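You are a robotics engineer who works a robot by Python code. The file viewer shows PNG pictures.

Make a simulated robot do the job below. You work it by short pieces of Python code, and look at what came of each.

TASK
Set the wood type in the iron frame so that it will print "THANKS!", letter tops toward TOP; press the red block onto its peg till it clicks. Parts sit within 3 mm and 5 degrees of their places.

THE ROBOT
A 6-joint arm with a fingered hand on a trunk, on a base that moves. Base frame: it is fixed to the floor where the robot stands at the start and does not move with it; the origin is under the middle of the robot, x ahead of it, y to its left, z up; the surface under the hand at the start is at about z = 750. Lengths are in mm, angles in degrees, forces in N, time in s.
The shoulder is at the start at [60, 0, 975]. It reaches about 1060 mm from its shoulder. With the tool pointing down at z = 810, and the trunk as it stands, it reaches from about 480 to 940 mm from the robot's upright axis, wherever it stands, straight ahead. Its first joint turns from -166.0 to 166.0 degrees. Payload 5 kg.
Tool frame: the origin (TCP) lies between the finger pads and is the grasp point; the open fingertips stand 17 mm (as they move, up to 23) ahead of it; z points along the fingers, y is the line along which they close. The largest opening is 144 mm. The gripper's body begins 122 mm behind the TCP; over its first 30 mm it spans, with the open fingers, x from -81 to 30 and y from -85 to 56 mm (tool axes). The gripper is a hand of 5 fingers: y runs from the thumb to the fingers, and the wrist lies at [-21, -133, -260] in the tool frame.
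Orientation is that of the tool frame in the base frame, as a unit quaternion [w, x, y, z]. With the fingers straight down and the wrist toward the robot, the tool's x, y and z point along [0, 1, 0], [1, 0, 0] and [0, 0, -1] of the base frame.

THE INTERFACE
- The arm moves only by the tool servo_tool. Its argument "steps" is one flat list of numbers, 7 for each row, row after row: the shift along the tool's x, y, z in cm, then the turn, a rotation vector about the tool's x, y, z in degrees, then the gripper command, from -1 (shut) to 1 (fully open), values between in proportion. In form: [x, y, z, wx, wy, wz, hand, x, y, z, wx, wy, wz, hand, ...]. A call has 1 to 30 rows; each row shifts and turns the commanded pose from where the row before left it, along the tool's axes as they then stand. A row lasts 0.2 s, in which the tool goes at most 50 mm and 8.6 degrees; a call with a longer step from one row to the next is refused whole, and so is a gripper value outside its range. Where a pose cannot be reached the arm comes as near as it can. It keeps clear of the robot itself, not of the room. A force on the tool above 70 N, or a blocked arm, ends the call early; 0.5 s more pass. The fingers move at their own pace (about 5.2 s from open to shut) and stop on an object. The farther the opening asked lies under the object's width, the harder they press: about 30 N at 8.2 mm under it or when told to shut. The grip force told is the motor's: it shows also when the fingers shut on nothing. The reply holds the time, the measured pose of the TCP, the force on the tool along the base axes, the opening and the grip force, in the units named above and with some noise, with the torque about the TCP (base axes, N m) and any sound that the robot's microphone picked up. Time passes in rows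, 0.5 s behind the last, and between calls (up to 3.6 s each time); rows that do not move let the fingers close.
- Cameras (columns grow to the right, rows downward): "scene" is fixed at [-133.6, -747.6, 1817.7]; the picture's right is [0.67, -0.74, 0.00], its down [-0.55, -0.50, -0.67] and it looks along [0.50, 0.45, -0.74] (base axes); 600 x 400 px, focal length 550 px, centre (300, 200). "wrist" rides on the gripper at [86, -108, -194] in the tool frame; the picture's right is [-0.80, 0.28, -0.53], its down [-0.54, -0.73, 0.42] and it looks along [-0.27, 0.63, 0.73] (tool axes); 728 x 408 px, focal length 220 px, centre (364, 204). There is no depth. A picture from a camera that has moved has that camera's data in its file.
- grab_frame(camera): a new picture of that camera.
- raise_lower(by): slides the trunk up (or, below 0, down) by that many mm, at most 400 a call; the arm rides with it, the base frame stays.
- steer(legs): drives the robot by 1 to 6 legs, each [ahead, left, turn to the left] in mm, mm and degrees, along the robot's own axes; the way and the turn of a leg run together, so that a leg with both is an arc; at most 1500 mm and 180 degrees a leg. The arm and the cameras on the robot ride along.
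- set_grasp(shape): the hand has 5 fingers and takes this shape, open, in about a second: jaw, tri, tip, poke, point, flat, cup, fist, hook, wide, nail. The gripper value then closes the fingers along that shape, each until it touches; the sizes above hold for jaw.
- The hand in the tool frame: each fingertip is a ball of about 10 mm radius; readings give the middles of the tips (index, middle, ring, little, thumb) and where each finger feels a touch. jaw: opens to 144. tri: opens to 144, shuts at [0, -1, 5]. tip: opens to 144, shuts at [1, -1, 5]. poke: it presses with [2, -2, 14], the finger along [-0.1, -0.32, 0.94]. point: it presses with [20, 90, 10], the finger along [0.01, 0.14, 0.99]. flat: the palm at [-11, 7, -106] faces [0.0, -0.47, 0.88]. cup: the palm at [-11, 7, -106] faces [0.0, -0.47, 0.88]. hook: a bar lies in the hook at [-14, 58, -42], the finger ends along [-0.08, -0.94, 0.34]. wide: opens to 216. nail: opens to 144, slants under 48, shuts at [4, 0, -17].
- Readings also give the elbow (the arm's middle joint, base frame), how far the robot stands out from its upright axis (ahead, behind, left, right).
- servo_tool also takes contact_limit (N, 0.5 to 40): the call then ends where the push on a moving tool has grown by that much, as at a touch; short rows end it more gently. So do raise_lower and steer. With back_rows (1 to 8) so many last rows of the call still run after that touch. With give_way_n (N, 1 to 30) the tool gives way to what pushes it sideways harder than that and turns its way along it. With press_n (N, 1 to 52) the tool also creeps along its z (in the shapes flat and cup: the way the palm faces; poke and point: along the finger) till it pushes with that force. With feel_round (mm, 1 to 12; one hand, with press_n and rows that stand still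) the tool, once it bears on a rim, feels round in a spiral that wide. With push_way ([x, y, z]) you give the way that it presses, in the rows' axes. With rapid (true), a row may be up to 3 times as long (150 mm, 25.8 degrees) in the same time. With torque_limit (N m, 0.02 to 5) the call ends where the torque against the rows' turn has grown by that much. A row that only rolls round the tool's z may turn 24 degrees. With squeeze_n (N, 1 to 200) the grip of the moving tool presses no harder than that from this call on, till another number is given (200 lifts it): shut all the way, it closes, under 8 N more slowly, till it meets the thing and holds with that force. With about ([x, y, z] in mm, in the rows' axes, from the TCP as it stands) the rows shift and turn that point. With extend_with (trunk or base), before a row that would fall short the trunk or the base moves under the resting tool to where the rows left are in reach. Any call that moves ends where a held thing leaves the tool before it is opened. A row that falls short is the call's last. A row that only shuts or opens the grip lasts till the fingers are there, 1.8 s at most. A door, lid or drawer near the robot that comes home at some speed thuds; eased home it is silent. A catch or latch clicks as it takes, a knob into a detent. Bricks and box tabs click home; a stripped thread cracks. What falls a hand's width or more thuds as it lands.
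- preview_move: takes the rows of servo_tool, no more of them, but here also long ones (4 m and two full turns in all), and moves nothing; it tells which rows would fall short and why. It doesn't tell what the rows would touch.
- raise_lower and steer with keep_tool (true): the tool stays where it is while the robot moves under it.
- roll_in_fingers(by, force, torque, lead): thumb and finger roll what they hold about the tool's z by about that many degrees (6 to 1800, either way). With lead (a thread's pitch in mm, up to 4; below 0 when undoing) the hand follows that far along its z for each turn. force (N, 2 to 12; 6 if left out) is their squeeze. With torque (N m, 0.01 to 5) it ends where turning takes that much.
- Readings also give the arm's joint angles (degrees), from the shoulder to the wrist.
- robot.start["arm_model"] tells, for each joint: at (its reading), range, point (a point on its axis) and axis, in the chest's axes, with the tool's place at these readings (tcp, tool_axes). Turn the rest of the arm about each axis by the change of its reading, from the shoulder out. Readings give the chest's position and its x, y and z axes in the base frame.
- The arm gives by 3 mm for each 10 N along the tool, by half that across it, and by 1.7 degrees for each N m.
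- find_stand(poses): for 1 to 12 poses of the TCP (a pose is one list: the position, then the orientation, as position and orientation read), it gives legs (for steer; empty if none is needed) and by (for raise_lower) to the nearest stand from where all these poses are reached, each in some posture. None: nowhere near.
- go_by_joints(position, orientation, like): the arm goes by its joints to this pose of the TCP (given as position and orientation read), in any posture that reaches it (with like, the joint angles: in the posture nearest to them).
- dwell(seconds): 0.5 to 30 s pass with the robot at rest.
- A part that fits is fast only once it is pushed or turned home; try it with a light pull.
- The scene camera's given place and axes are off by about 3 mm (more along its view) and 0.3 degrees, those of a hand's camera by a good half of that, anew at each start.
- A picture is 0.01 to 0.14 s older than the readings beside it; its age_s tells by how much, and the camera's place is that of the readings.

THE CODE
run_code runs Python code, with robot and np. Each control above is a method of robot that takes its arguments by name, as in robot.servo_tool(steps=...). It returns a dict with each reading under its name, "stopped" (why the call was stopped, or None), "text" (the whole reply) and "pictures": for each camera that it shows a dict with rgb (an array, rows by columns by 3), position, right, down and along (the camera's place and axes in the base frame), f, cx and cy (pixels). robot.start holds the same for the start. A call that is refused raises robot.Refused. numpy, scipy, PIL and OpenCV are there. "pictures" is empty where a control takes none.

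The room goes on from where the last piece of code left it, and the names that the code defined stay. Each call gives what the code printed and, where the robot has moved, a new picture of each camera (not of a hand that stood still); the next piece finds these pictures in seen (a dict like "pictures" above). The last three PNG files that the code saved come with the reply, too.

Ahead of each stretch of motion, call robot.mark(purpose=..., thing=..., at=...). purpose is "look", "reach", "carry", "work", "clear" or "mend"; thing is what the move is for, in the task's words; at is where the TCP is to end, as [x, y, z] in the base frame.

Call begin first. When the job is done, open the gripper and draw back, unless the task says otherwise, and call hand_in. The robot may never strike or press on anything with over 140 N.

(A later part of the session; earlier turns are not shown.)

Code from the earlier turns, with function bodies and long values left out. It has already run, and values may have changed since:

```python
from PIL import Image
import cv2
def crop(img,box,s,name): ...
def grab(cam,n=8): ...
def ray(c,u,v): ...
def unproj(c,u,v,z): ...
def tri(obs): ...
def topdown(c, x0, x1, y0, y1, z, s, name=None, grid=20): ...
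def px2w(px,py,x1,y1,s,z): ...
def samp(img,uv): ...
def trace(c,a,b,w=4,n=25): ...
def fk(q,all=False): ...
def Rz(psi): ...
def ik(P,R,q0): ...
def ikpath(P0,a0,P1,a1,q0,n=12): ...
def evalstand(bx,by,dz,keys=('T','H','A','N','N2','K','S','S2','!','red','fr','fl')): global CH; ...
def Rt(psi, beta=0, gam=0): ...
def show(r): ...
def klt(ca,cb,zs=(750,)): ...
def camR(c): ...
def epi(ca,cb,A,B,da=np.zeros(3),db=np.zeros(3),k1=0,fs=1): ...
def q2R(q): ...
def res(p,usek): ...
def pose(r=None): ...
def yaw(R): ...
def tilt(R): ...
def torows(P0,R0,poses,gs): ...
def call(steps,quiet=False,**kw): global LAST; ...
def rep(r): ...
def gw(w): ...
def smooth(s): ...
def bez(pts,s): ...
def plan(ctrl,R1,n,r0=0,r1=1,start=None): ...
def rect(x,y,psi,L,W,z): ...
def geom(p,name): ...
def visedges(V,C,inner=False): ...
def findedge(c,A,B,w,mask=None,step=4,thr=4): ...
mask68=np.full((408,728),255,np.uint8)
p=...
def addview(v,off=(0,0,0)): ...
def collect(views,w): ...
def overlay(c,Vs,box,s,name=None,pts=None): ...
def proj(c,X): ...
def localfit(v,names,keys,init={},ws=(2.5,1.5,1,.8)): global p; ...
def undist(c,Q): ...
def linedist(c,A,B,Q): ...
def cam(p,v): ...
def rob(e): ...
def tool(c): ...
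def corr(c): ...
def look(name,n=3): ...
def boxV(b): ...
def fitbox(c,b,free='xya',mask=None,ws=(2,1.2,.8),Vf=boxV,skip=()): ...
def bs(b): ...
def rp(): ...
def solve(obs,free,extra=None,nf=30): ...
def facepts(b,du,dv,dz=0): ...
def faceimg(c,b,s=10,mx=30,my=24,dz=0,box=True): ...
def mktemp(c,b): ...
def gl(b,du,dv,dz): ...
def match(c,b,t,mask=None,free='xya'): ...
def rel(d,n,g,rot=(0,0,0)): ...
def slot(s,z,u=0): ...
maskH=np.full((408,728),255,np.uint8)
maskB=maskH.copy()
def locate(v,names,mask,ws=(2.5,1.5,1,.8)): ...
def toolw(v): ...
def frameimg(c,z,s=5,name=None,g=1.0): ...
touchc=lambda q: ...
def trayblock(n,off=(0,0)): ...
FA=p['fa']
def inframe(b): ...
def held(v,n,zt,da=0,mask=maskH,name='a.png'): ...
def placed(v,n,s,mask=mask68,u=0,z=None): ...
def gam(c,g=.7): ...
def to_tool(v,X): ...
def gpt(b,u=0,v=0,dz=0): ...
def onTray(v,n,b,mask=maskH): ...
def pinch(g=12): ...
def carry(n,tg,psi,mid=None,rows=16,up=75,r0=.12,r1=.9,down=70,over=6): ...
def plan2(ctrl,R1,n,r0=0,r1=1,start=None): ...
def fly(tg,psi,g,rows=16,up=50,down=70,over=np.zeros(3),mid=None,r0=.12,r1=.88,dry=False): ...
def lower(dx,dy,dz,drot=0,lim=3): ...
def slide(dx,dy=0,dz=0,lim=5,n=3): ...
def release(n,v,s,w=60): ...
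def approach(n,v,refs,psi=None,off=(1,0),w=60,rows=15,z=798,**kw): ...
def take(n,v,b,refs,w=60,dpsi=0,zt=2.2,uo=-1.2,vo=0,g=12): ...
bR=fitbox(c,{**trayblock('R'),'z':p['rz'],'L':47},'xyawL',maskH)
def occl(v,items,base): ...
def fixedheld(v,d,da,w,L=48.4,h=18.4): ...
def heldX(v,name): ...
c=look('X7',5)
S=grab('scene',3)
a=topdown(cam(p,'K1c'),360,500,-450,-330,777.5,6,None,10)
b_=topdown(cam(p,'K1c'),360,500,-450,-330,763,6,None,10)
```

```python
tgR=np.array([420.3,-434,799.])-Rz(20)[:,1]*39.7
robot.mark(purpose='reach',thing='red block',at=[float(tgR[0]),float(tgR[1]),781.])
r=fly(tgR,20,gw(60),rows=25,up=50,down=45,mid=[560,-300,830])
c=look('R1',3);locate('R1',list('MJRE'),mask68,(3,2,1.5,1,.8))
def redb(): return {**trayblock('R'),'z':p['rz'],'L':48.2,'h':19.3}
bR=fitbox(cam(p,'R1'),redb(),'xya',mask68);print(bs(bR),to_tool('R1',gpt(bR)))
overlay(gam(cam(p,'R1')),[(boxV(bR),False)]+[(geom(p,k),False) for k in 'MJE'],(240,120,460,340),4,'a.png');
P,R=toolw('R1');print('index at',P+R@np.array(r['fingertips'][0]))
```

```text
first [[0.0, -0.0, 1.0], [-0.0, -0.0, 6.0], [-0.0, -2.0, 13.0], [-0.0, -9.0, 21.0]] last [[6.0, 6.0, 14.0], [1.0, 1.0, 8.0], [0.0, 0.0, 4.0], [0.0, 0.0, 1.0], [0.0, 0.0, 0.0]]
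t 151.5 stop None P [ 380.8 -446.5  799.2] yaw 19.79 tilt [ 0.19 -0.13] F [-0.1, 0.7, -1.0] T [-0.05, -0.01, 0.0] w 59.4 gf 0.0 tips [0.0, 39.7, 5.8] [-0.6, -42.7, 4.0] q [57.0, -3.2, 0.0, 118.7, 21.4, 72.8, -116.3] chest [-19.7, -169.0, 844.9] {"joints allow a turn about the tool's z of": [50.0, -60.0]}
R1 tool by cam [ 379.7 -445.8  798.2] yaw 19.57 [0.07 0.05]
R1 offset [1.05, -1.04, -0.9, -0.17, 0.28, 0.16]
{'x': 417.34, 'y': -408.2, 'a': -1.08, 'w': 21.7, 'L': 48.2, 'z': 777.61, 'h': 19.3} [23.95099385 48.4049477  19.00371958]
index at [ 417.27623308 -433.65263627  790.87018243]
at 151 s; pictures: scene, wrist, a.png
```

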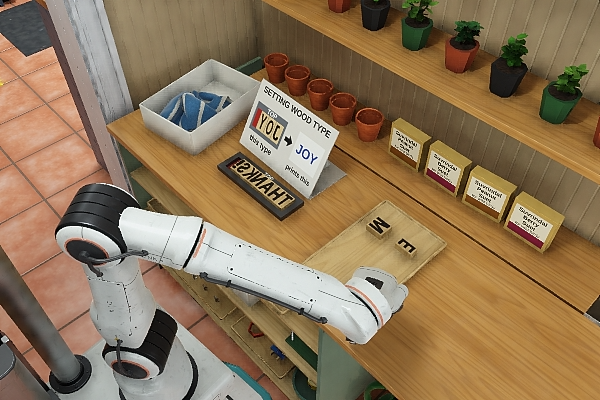

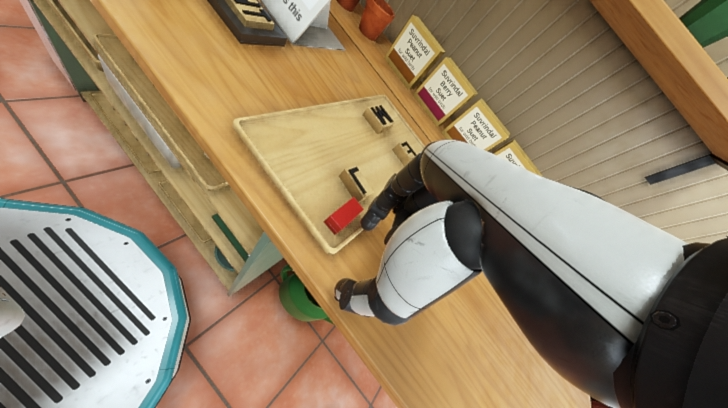

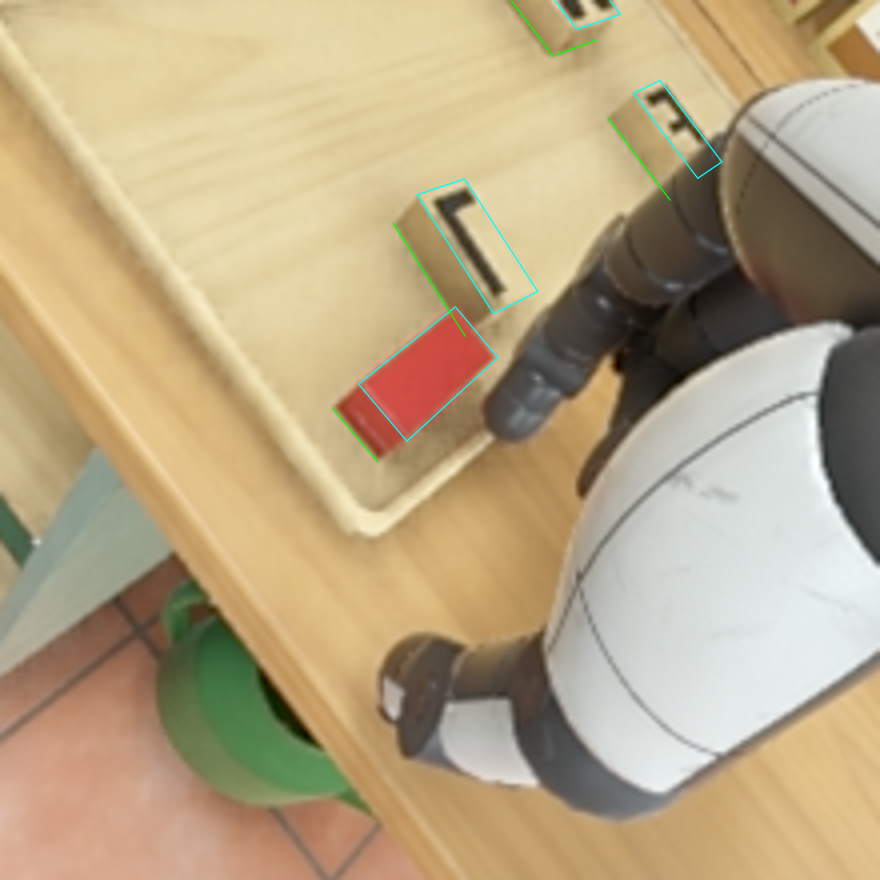

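```python
def wrows(deltas,g):
    R=pose()[1];return [float(x) for d in deltas for x in list(R.T@np.array(d)/10)+[0,0,0,g]]
robot.mark(purpose='work',thing='red block',at=[float(x) for x in pose()[0]+[2,68,-18]])
st=wrows([(0,1,-4),(0,1,-4.5),(0,1,-4.5),(0,2,-3.5),(.1,4,-.7),(.1,4.8,-.8)]+[(.12,4.8,0)]*4,gw(60))
print(robot.preview_move(steps=st+wrows([(.12,4.8,0)]*8,gw(60)))['text'][:60])
r=call(st,contact_limit=4)
def findred(v,mask=mask68):
    c=cam(p,v);im=topdown(c,370,480,-440,-280,p['rz'],2,None,0).astype(float);m=((im[...,0]>1.7*im[...,1])&(im[...,0]>110)&(im[...,2]>.6*im[...,1])).astype(np.uint8)
    cs,_=cv2.findContours(m,cv2.RETR_EXTERNAL,cv2.CHAIN_APPROX_NONE);k=max(cs,key=cv2.contourArea);B=cv2.boxPoints(cv2.minAreaRect(k));W=np.c_[480-(B[:,1]+.5)/2,-280-(B[:,0]+.5)/2]
    e=max([W[1]-W[0],W[2]-W[1]],key=np.linalg.norm);e=e*np.sign(e[0]);L=np.linalg.norm(e);ce=W.mean(0)+e/L*(L-48.2)/2
    b={**redb(),'x':ce[0],'y':ce[1],'a':np.degrees(np.arctan2(e[1],e[0]))};b=fitbox(c,b,'xya',mask,ws=(3,2,1.2,.8));print(bs(b));return b
c=look('R2',2);locate('R2',list('MJE'),mask68,(3,2,1.5,1,.8));bR=findred('R2')
P,R=toolw('R2');print('index at',P+R@np.array(r['fingertips'][0]))
overlay(gam(cam(p,'R2')),[(boxV(bR),False)]+[(geom(p,k),False) for k in 'MJE'],(240,120,460,340),4,'a.png');
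```

```text
every row is in reach
fingertips at the last pose, as now be
t 154.0 stop None P [ 380.7 -413.6  780.7] yaw 19.54 tilt [ 0.28 -0.2 ] F [-0.5, 0.5, -0.1] T [0.0, 0.01, -0.01] w 59.4 gf 0.1 tips [0.0, 39.7, 5.8] [-0.6, -42.7, 4.0] q [54.2, -6.3, 0.0, 124.6, 24.3, 68.1, -114.9] chest [-19.7, -168.9, 845.0] {"joints allow a turn about the tool's z of": [40.0, -60.0]}
R2 tool by cam [ 381.1 -413.4  781.3] yaw 19.65 [ 0.15 -0.08]
R2 offset [-2.93, 2.71, -2.14, 0.11, 0.22, 0.08]
{'x': 415.86, 'y': -374.78, 'a': -2.52, 'w': 21.7, 'L': 48.2, 'z': 777.61, 'h': 19.3}
index at [ 414.86954099 -396.75610841  772.73271436]
at 154 s; pictures: scene, wrist, a.png
```

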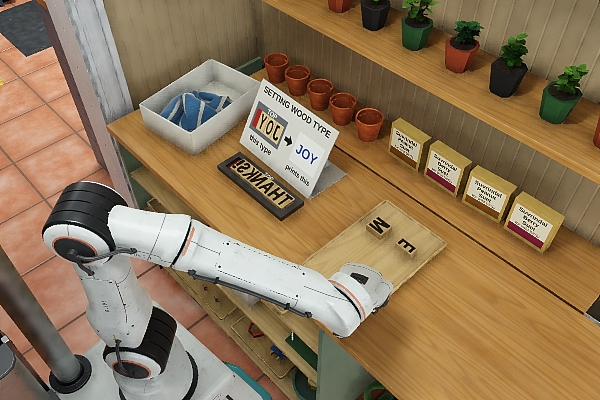

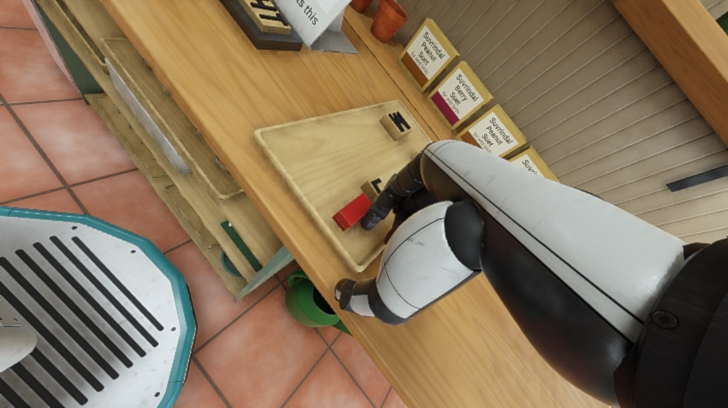

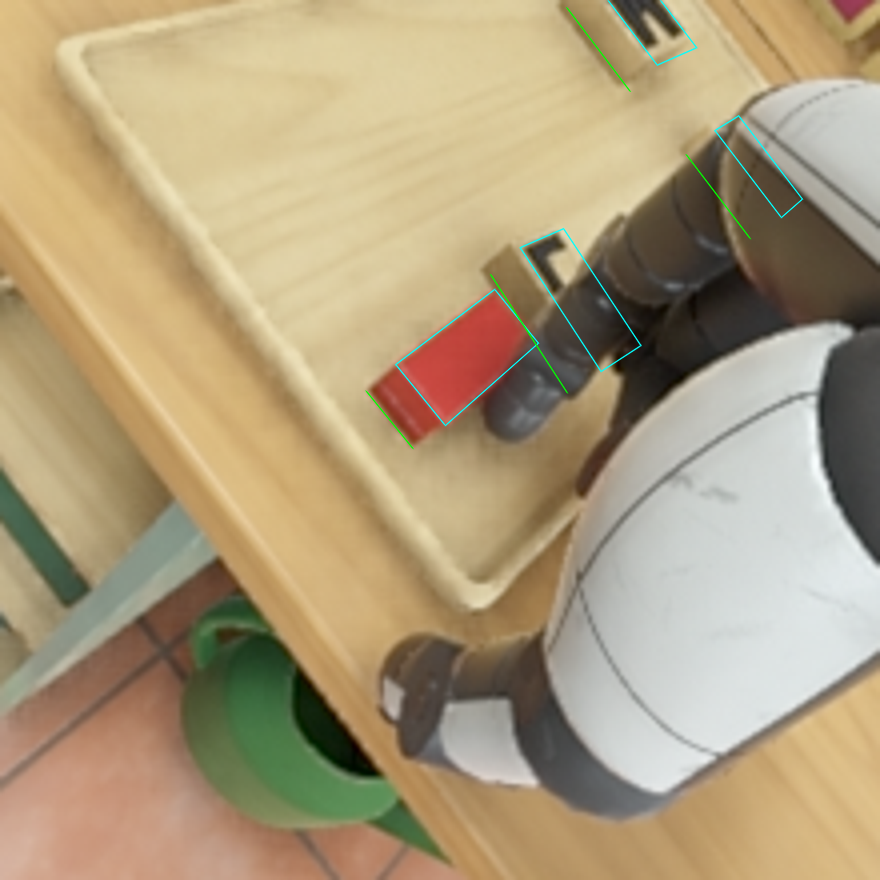

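```python
r=call(wrows([(.4,4.8,0)]*6+[(.3,3.5,0),(.1,1.7,0)],gw(60)),contact_limit=4)
c=look('R3',2);addview('R3',(-1.5,0,-.5));bR=findred('R3')
robot.mark(purpose='reach',thing='red block',at=[float(bR['x'])+2,float(bR['y']),781.])
P0,R0=pose();tg=np.array([bR['x']+2,bR['y'],799.])
_,_,ps=plan2([P0+[0,-5,18],P0+[0,-4,40],tg+[0,0,14],tg],Rz(bR['a']),10,.25,.95);st=torows(P0,R0,ps,[gw(60)]*10)
print(np.array([a-P0 for a,_ in ps]).round(0).tolist());t=robot.preview_move(steps=st)['text'];print(t[:200])
if t.startswith('every row') and not r['stopped']:
    r=call(st)
    c=look('R4',3);locate('R4',list('MJE')+['fo'],occl('R4',[(-115,92)],mask68),(3,2,1.5,1,.8));bR=fitbox(cam(p,'R4'),bR,'xya',mask68,ws=(3,2,1.2,.8));print(bs(bR),to_tool('R4',gpt(bR)))
    overlay(gam(cam(p,'R4')),[(boxV(bR),False)]+[(geom(p,k),False) for k in 'MJE'],(270,110,440,330),5,'a.png');
```

```text
t 156.0 stop None P [ 384.  -380.6  781.3] yaw 19.54 tilt [ 0.19 -0.13] F [0.7, 0.7, 0.0] T [-0.01, -0.01, 0.01] w 59.4 gf 0.1 tips [0.0, 39.7, 5.8] [-0.6, -42.7, 4.0] q [50.7, -10.3, 0.0, 128.5, 25.2, 65.7, -111.2] chest [-19.7, -168.8, 845.0] {"joints allow a turn about the tool's z of": [40.0, -60.0]}
R3 tool by cam [ 382.4 -378.8  780.1] yaw 19.62 [ 0.06 -0.14]
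{'x': 418.52, 'y': -343.4, 'a': 2.89, 'w': 21.7, 'L': 48.2, 'z': 777.61, 'h': 19.3}
[[0.0, -1.0, 2.0], [0.0, -2.0, 8.0], [1.0, -1.0, 16.0], [6.0, 2.0, 24.0], [13.0, 10.0, 29.0], [21.0, 20.0, 30.0], [28.0, 28.0, 28.0], [34.0, 34.0, 24.0], [36.0, 37.0, 20.0], [37.0, 37.0, 18.0]]
every row is in reach
fingertips at the last pose, as now bent (base frame): [[460.0, -340.0, 793.0], [416.0, -355.0, 866.0], [413.0, -378.0, 877.0], [413.0, -394.0, 887.0], [379.0, -345.0, 796.0]]
t 158.3 stop None P [ 419.9 -341.   800.2] yaw 3.00 tilt [-0.57  0.23] F [-0.2, 0.0, -0.4] T [0.02, -0.01, -0.01] w 59.4 gf 0.0 tips [0.0, 39.7, 5.8] [-0.6, -42.7, 4.0] q [38.9, -17.5, 0.0, 131.8, 22.8, 50.0, -76.8] chest [-19.7, -168.7, 844.9] {"joints allow a turn about the tool's z of": [20.0, -90.0]}
R4 tool by cam [ 419.  -341.9  800.2] yaw 3.01 [-0.45  0.26]
R4 offset [0.51, 0.57, -1.99, 0.32, 0.12, -0.12]
{'x': 419.66, 'y': -342.44, 'a': 2.02, 'w': 21.7, 'L': 48.2, 'z': 777.61, 'h': 19.3} [-2.23371887  0.79757769 19.83722913]
at 158 s; pictures: scene, wrist, a.png
```

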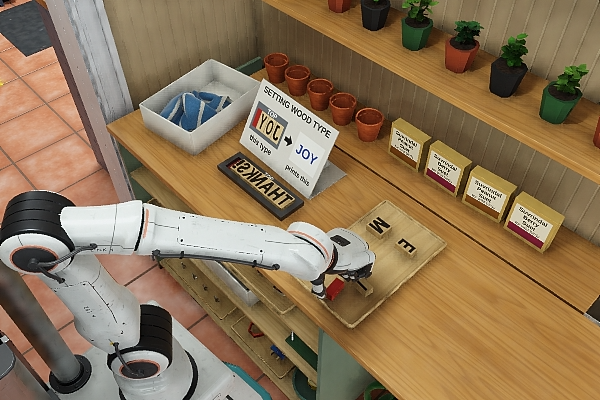

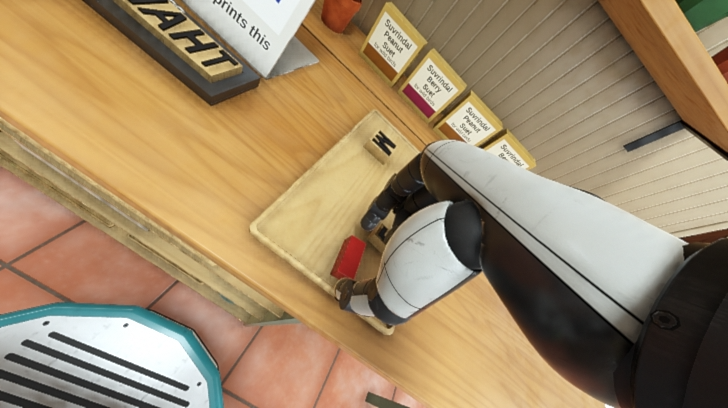

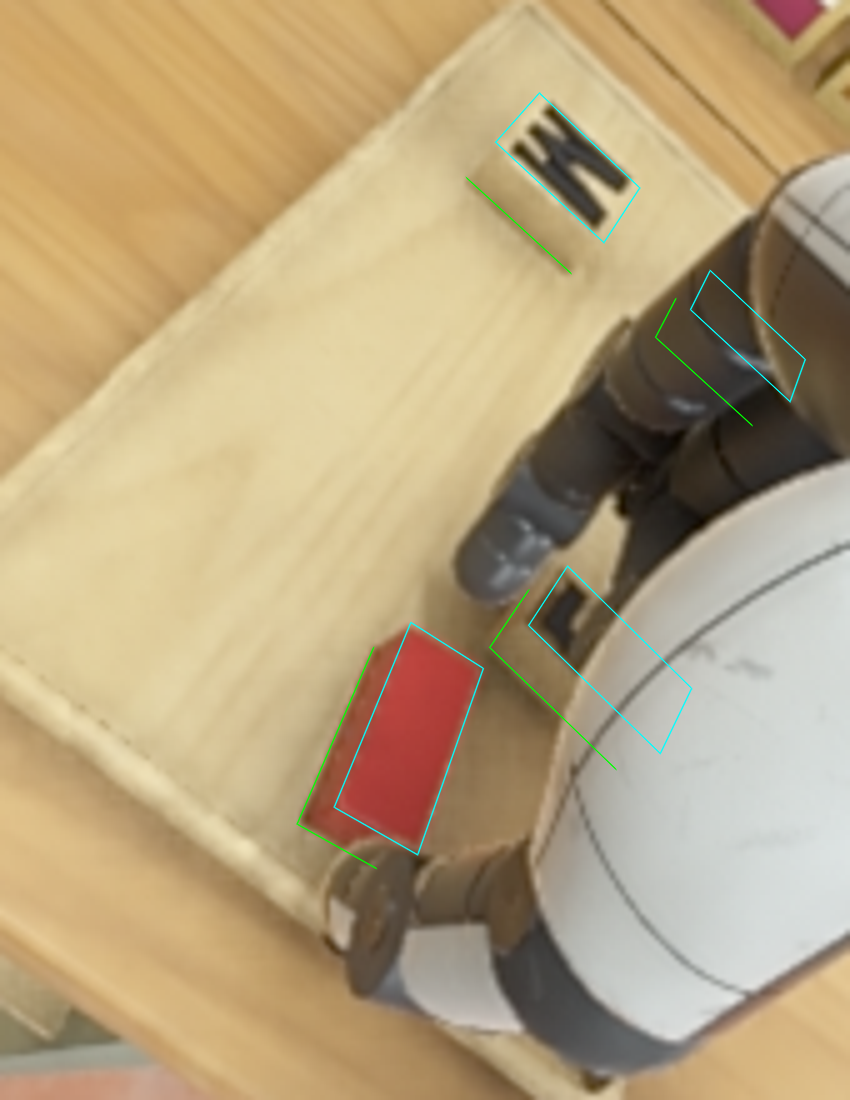

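```python
d=np.array([-2.6,.8,19.]);dy=bR['a']-yaw(toolw('R4')[1])
st=[d[0]/10,d[1]/10,.3,0,0,-dy,gw(60)]+[0,0,(d[2]-7)/30,0,0,0,gw(60)]*3+[0,0,.25,0,0,0,gw(60),0,0,.15,0,0,0,gw(60)]
r=call([float(x) for x in st],contact_limit=3)
c=look('R5',2);locate('R5',list('MJ')+['fo'],occl('R5',[(-115,92)],mask68),(3,2,1.5,1,.8));b=fitbox(cam(p,'R5'),bR,'xya',mask68,ws=(3,2,1.2,.8));dd=to_tool('R5',gpt(b));print(bs(b),dd)
uv=proj(cam(p,'R5'),gpt(b));col=samp(c['fl'],uv);assert not r['stopped'] and np.abs(dd[:2]).max()<4 and col[0]>2*col[1]
assert pinch()
c=look('R6',3);locate('R6',list('MJ')+['fo'],occl('R6',[(-115,92)],mask68),(3,2,1.5,1,.8));b=fitbox(cam(p,'R6'),b,'xya',maskH,ws=(3,2,1.2,.8));dR=to_tool('R6',gpt(b));aR=b['a']-yaw(toolw('R6')[1]);print(bs(b),dR,aR)
robot.mark(purpose='carry',thing='red block',at=[float(x) for x in slot(103.9-dR[0],785,1.2-dR[1])])
r=fly(slot(104.8-dR[0],805,2-dR[1]),FA,-1,rows=23,mid=[530,-200,840],down=55)
c=look('R7',4);locate('R7',['fo','fi'],occl('R7',[(-115,92)],maskB));ims=[]
for v in ['R6','R7']:
    b=fixedheld(v,dR,aR,21.7,48.2,19.3);ims.append(overlay(gam(cam(p,v),.6),[(boxV(b),False),(geom(p,'fi'),True)],(315,210,395,295),9))
Image.fromarray(np.hstack(ims)).save('a.png');print(inframe(b),inframe(fitbox(cam(p,'R7'),b,'xya',maskH,ws=(1,.8))))
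frameimg(cam(p,'R7'),p['fz'],g=.6,name='b.png');
```

```text
t 160.0 stop None P [ 423.  -344.2  781.6] yaw 2.27 tilt [-0.49  0.15] F [0.1, 0.4, 0.2] T [-0.03, 0.02, 0.02] w 59.4 gf 0.1 tips [0.0, 39.7, 5.8] [-0.6, -42.7, 4.0] q [38.7, -15.8, 0.0, 133.2, 25.7, 46.3, -77.6] chest [-19.7, -168.7, 845.0] {"joints allow a turn about the tool's z of": [10.0, -90.0]}
R5 tool by cam [ 422.6 -345.1  780.9] yaw 2.25 [-0.42  0.15]
R5 offset [-0.26, -0.02, -0.84, 0.1, 0.05, -0.11]
{'x': 421.68, 'y': -344.78, 'a': 2.35, 'w': 21.7, 'L': 48.2, 'z': 777.61, 'h': 19.3} [ 0.20187766 -0.35130985  2.17835954]
t 161.7 stop None P [ 422.9 -343.9  781.5] yaw 2.27 tilt [-0.49  0.15] F [0.1, 0.2, 0.3] T [0.03, -0.06, -0.04] w 40.4 gf 12.7 tips [0.7, 30.6, 5.5] [0.0, -32.9, 3.6] q [38.7, -15.8, 0.0, 133.2, 25.7, 46.3, -77.6] chest [-19.7, -168.7, 845.0] {'mean force': [-0.05, 0.32, 0.35], 'touch': [[-0.3, 24.4, 6.1], None, None, None, [-0.4, -25.0, 4.4]], "joints allow a turn about the tool's z of": [10.0, -90.0]}
R6 tool by cam [ 422.6 -344.9  780.8] yaw 2.24 [-0.42  0.13]
R6 offset [-0.0, 0.21, -0.85, 0.16, 0.09, -0.11]
{'x': 420.45, 'y': -344.45, 'a': 3.37, 'w': 21.7, 'L': 48.2, 'z': 777.61, 'h': 19.3} [-0.07107612 -1.61489125  1.96373417] 1.234908518073984
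first [[0.0, 0.0, 2.0], [0.0, 0.0, 6.0], [1.0, 1.0, 14.0], [3.0, 5.0, 24.0]] last [[-1.0, -12.0, 17.0], [-0.0, -3.0, 11.0], [-0.0, -0.0, 5.0], [-0.0, -0.0, 1.0], [0.0, 0.0, 0.0]]
t 167.4 stop None P [558.  119.5 803.6] yaw -4.78 tilt [ 0.4 -0.1] F [0.4, -0.1, 1.3] T [-0.05, 0.01, 0.03] w 40.4 gf 12.0 tips [0.7, 30.6, 5.5] [0.0, -32.9, 3.6] q [-36.1, 6.8, 0.0, 106.8, -49.0, 49.4, 49.9] chest [-20.4, -167.6, 844.8] {'touch': [[0.1, 23.9, 5.9], None, None, None, [-0.3, -24.2, 3.3]], "joints allow a turn about the tool's z of": [110.0, -30.0]}
R7 tool by cam [557.1 120.6 804.4] yaw -4.84 [0.33 0.06]
R7 offset [-0.76, -0.92, -1.23, -0.03, 0.09, 0.13]
{'u': np.float64(-1.15), 's': np.float64(103.78), 'da': np.float64(1.31), 'bot': np.float64(12.81)} {'u': np.float64(-0.95), 's': np.float64(103.85), 'da': np.float64(0.9), 'bot': np.float64(12.81)}
at 167 s; pictures: scene, wrist, a.png, b.png
```

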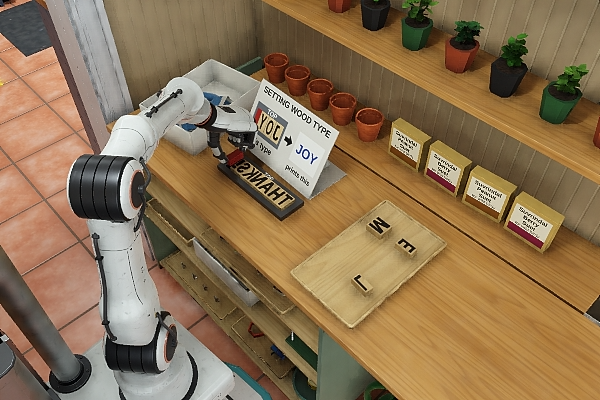

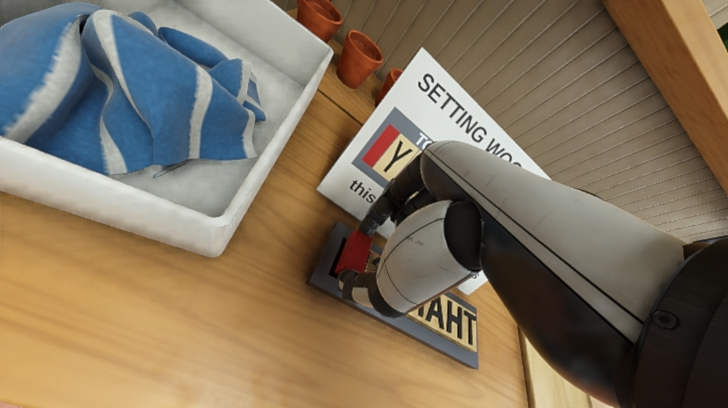

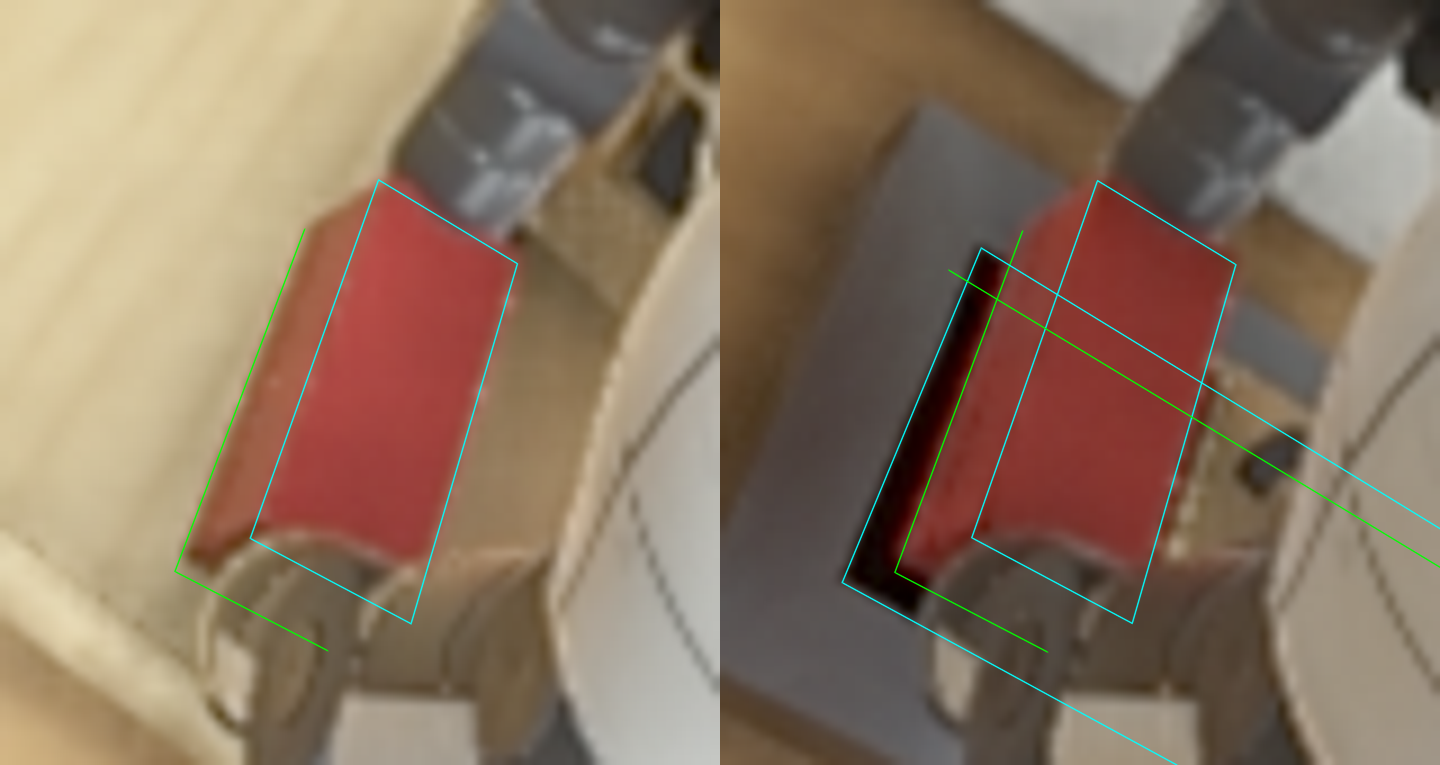

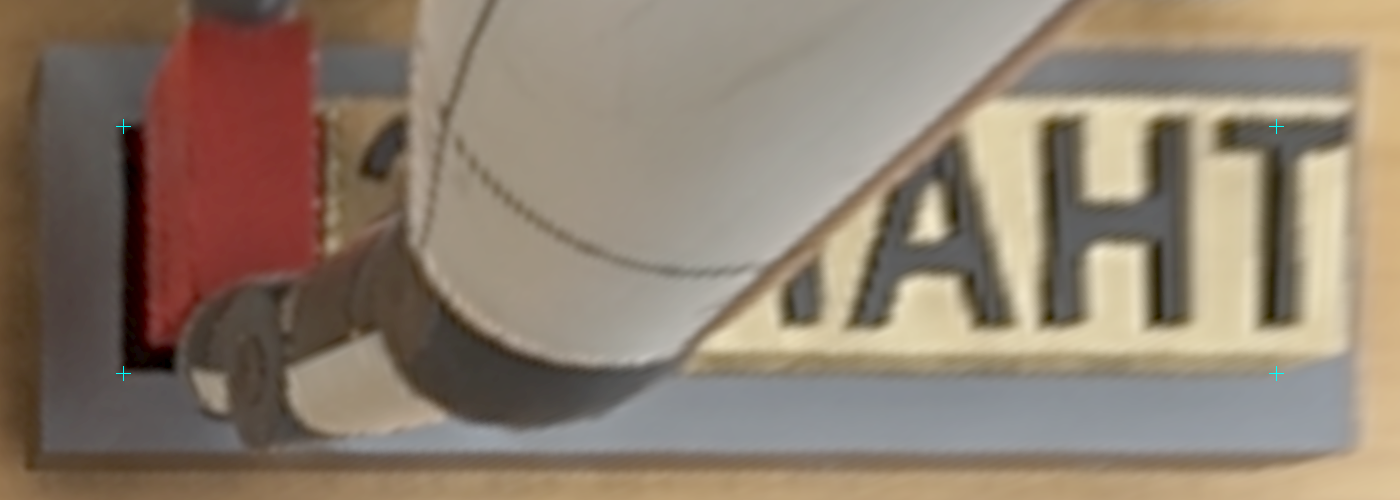

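```python
dR=np.array([-.1,-.2,2.1]);aR=.6
def heldR(v,name='a.png'):
    c=look(v,4);locate(v,['fo','fi'],occl(v,[(-115,92)],maskB));b=fixedheld(v,dR,aR,21.7,48.2,19.3);b2=fitbox(cam(p,v),b,'xya',maskH,ws=(1,.8));print(inframe(b),inframe(b2))
    a=overlay(gam(cam(p,v),.6),[(boxV(b),False),(geom(p,'fi'),True)],(315,210,395,295),9);Image.fromarray(np.hstack([a,np.array(Image.fromarray(gam(c,.6)['rgb']).crop((315,210,395,295)).resize((720,765),Image.BICUBIC))])).save(name);return b
r=call([.14,.08,.06,0,0,.6,-1]+[0,0,.2,0,0,0,-1]*5,contact_limit=3)
b=heldR('R8')
```

```text
t 168.9 stop None P [560.  119.8 793.7] yaw -5.35 tilt [ 0.23 -0.25] F [0.3, 0.3, -0.8] T [0.0, 0.03, -0.02] w 40.4 gf 12.0 tips [0.7, 30.6, 5.5] [0.0, -32.9, 3.6] q [-36.2, 7.6, 0.0, 107.3, -49.9, 48.6, 51.8] chest [-20.3, -167.5, 844.7] {'touch': [[-0.4, 23.6, 6.7], None, None, None, [0.3, -23.3, 4.1]], "joints allow a turn about the tool's z of": [110.0, -20.0]}
R8 tool by cam [559.2 121.  793.7] yaw -5.25 [ 0.21 -0.07]
R8 offset [-1.82, -0.78, 0.07, -0.16, 0.08, -0.0]
{'u': np.float64(1.13), 's': np.float64(103.73), 'da': np.float64(0.13), 'bot': np.float64(3.51)} {'u': np.float64(1.2), 's': np.float64(103.09), 'da': np.float64(1.32), 'bot': np.float64(3.51)}
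at 169 s; pictures: scene, wrist, a.png
```

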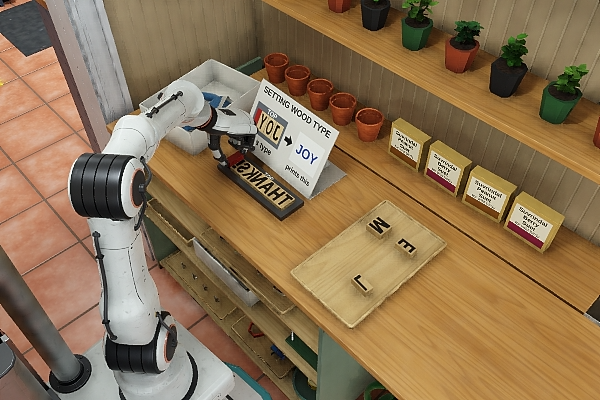

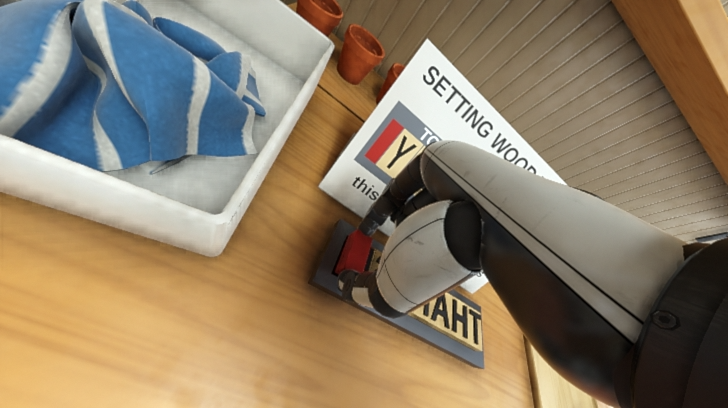

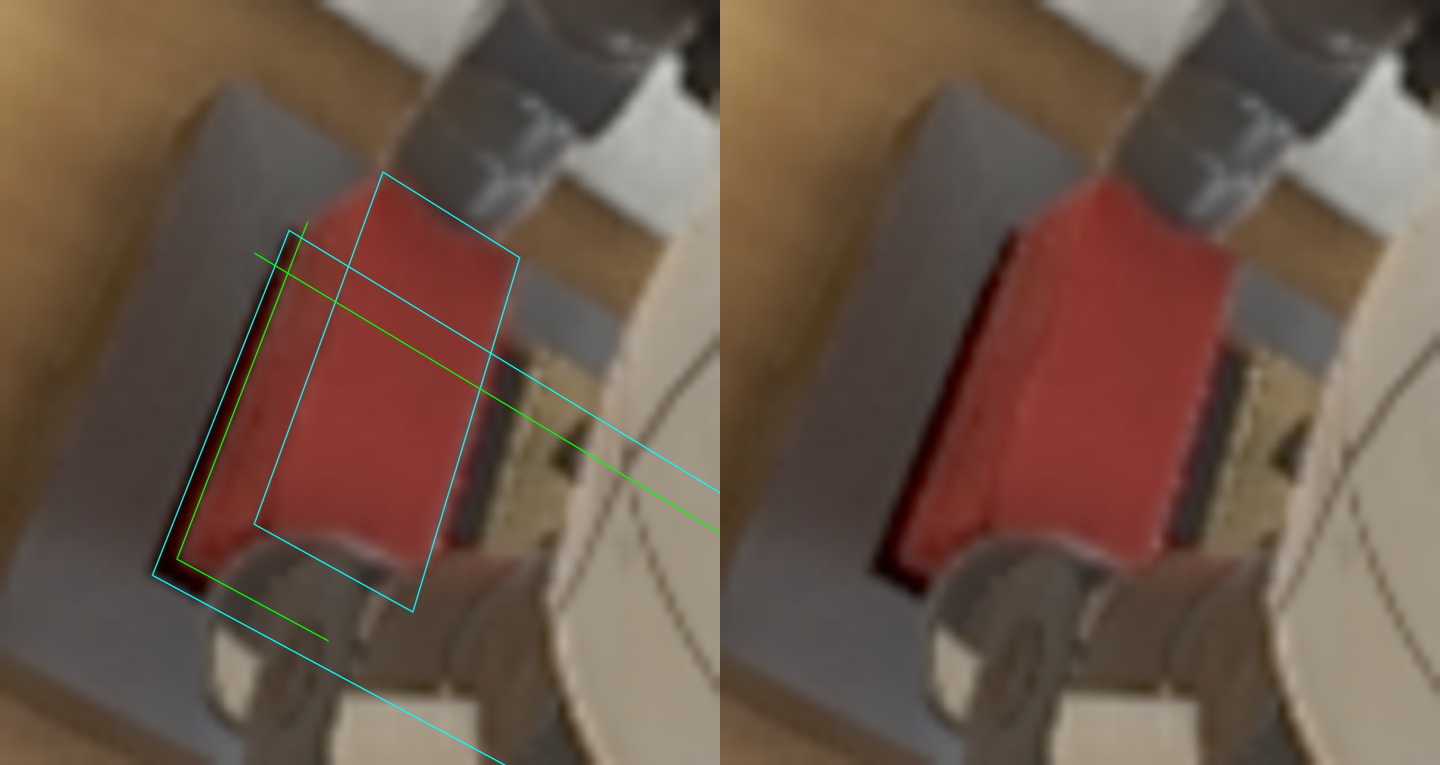

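```python
r=lower(0,0,8.6,-.2,lim=5);b=heldR('R9')
```

```text
t 170.6 stop None P [557.8 121.4 786.1] yaw -5.43 tilt [ 0.15 -0.17] F [-2.2, -0.8, -0.3] T [0.01, 0.04, -0.04] w 39.8 gf 12.4 tips [0.2, 31.2, 6.2] [0.0, -32.9, 3.6] q [-36.3, 8.1, 0.0, 107.7, -50.4, 47.9, 53.0] chest [-20.4, -167.6, 844.8] {'touch': [[-0.7, 24.0, 6.0], None, None, None, [-0.3, -23.4, 3.7]], "joints allow a turn about the tool's z of": [110.0, -20.0]}
R9 tool by cam [559.2 122.2 787.5] yaw -5.37 [ 0.25 -0.17]
R9 offset [-1.84, -0.94, -1.01, -0.02, 0.1, 0.04]
{'u': np.float64(1.0), 's': np.float64(105.28), 'da': np.float64(0.05), 'bot': np.float64(-4.02)} {'u': np.float64(0.05), 's': np.float64(104.71), 'da': np.float64(-1.54), 'bot': np.float64(-4.02)}
at 171 s; pictures: scene, wrist, a.png
```

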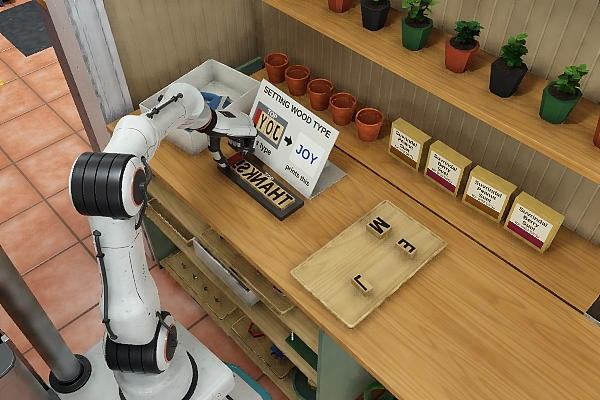

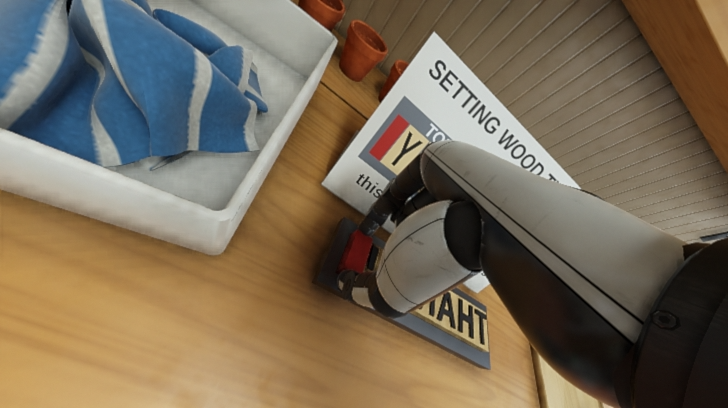

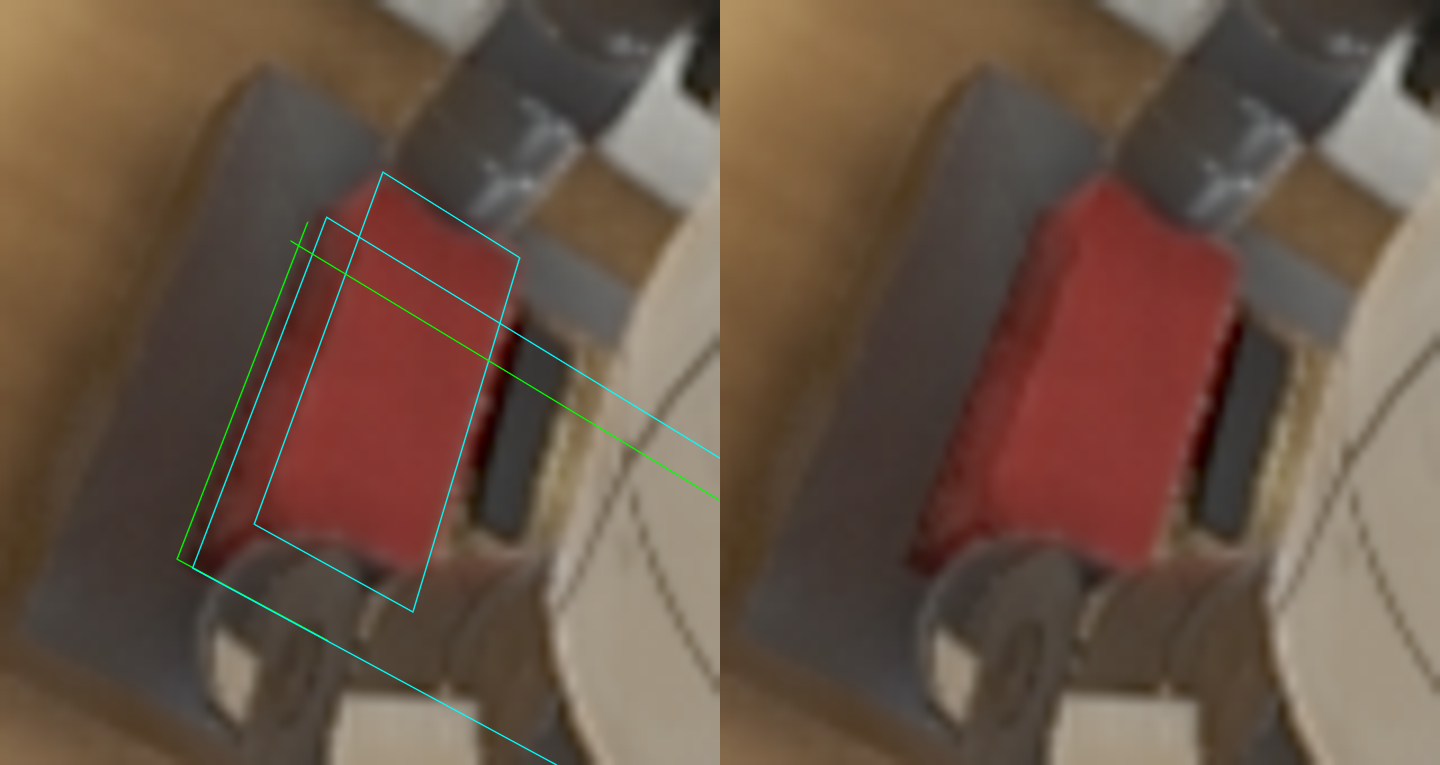

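```python
r=call([-.05,-.05,.05,0,0,0,-1, -.04,-.03,.1,0,0,0,-1],contact_limit=5)
robot.mark(purpose='clear',thing='red block',at=[float(x) for x in pose()[0]])
r=call([0,0,0,0,0,0,gw(58)]);print(r['text'])
def seatR(v,mask=mask68,name='a.png'):
    c=look(v,5);locate(v,['fo','fi'],occl(v,[(-115,114)],mask));X=slot(104,0,.6);out=[]
    b=dict(x=X[0],y=X[1],z=p['bz']+19.3,a=FA,L=48.2,w=21.7,h=9.5)
    a=overlay(gam(cam(p,v),.6),[(boxV(b),False)],(310,210,390,295),9);Image.fromarray(np.hstack([a,np.array(Image.fromarray(gam(c,.6)['rgb']).crop((310,210,390,295)).resize((720,765),Image.BICUBIC))])).save(name)
    frameimg(cam(p,v),p['bz']+18.5,g=.6,name='b.png')
    S=grab('scene',4);crop(gam(S)['rgb'],(210,140,280,200),14,'c.png')
seatR('R10')
```

```text
t 171.4 stop None P [558.3 119.9 784.3] yaw -5.27 tilt [ 0.32 -0.18] F [1.1, -0.5, 0.1] T [0.04, -0.03, 0.01] w 40.0 gf 11.7 tips [0.2, 31.2, 6.2] [0.0, -32.9, 3.6] q [-36.3, 7.9, 0.0, 108.3, -50.6, 47.4, 53.6] chest [-20.3, -167.5, 844.8] {'touch': [[0.5, 24.0, 5.9], None, None, None, [0.3, -23.7, 3.8]], "joints allow a turn about the tool's z of": [110.0, -20.0]}
t 172.9 stop None P [558.1 119.8 784.2] yaw -5.27 tilt [ 0.32 -0.18] F [0.1, 0.1, 0.4] T [-0.04, -0.01, 0.01] w 57.2 gf 0.0 tips [-0.3, 38.3, 6.2] [0.2, -40.3, 4.7] q [-36.3, 7.9, 0.0, 108.3, -50.5, 47.4, 53.5] chest [-20.4, -167.5, 844.7] {'mean force': [0.04, 0.17, 0.02], "joints allow a turn about the tool's z of": [110.0, -20.0]}
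time: 172.9
position: [558.1, 119.8, 784.2]
orientation: [0.003, 0.739, 0.674, 0.001]
force: [0.1, 0.1, 0.4]
mean force: [0.04, 0.17, 0.02]
torque: [-0.04, -0.01, 0.01]
width: 57.2
grasp_force: 0.0
shape: tip
fingertips: [[-0.3, 38.3, 6.2], [-12.3, -4.8, -69.0], [-35.7, -11.3, -81.7], [-52.0, -9.7, -89.3], [0.2, -40.3, 4.7]]
joint angles: [-36.3, 7.9, 0.0, 108.3, -50.5, 47.4, 53.5]
elbow: [112.6, -116.9, 1190.4]
joints allow a turn about the tool's z of: [110.0, -20.0]
trunk travel left (down, up): [-255.0, 335.0]
robot x, y, heading: [-18.3, -169.2, -0.0]
stands out: [651.0, 319.0, 407.0, 319.0]
chest position: [-20.4, -167.5, 844.7]
chest axes: [[1.0, -0.0001, -0.0007], [0.0001, 1.0, -0.0011], [0.0007, 0.0011, 1.0]]
R10 tool by cam [556.6 120.2 783.3] yaw -5.29 [ 0.27 -0.17]
R10 offset [-0.74, -1.05, -0.3, -0.07, 0.03, 0.03]
at 173 s; pictures: scene, wrist, a.png, b.png, c.png
```

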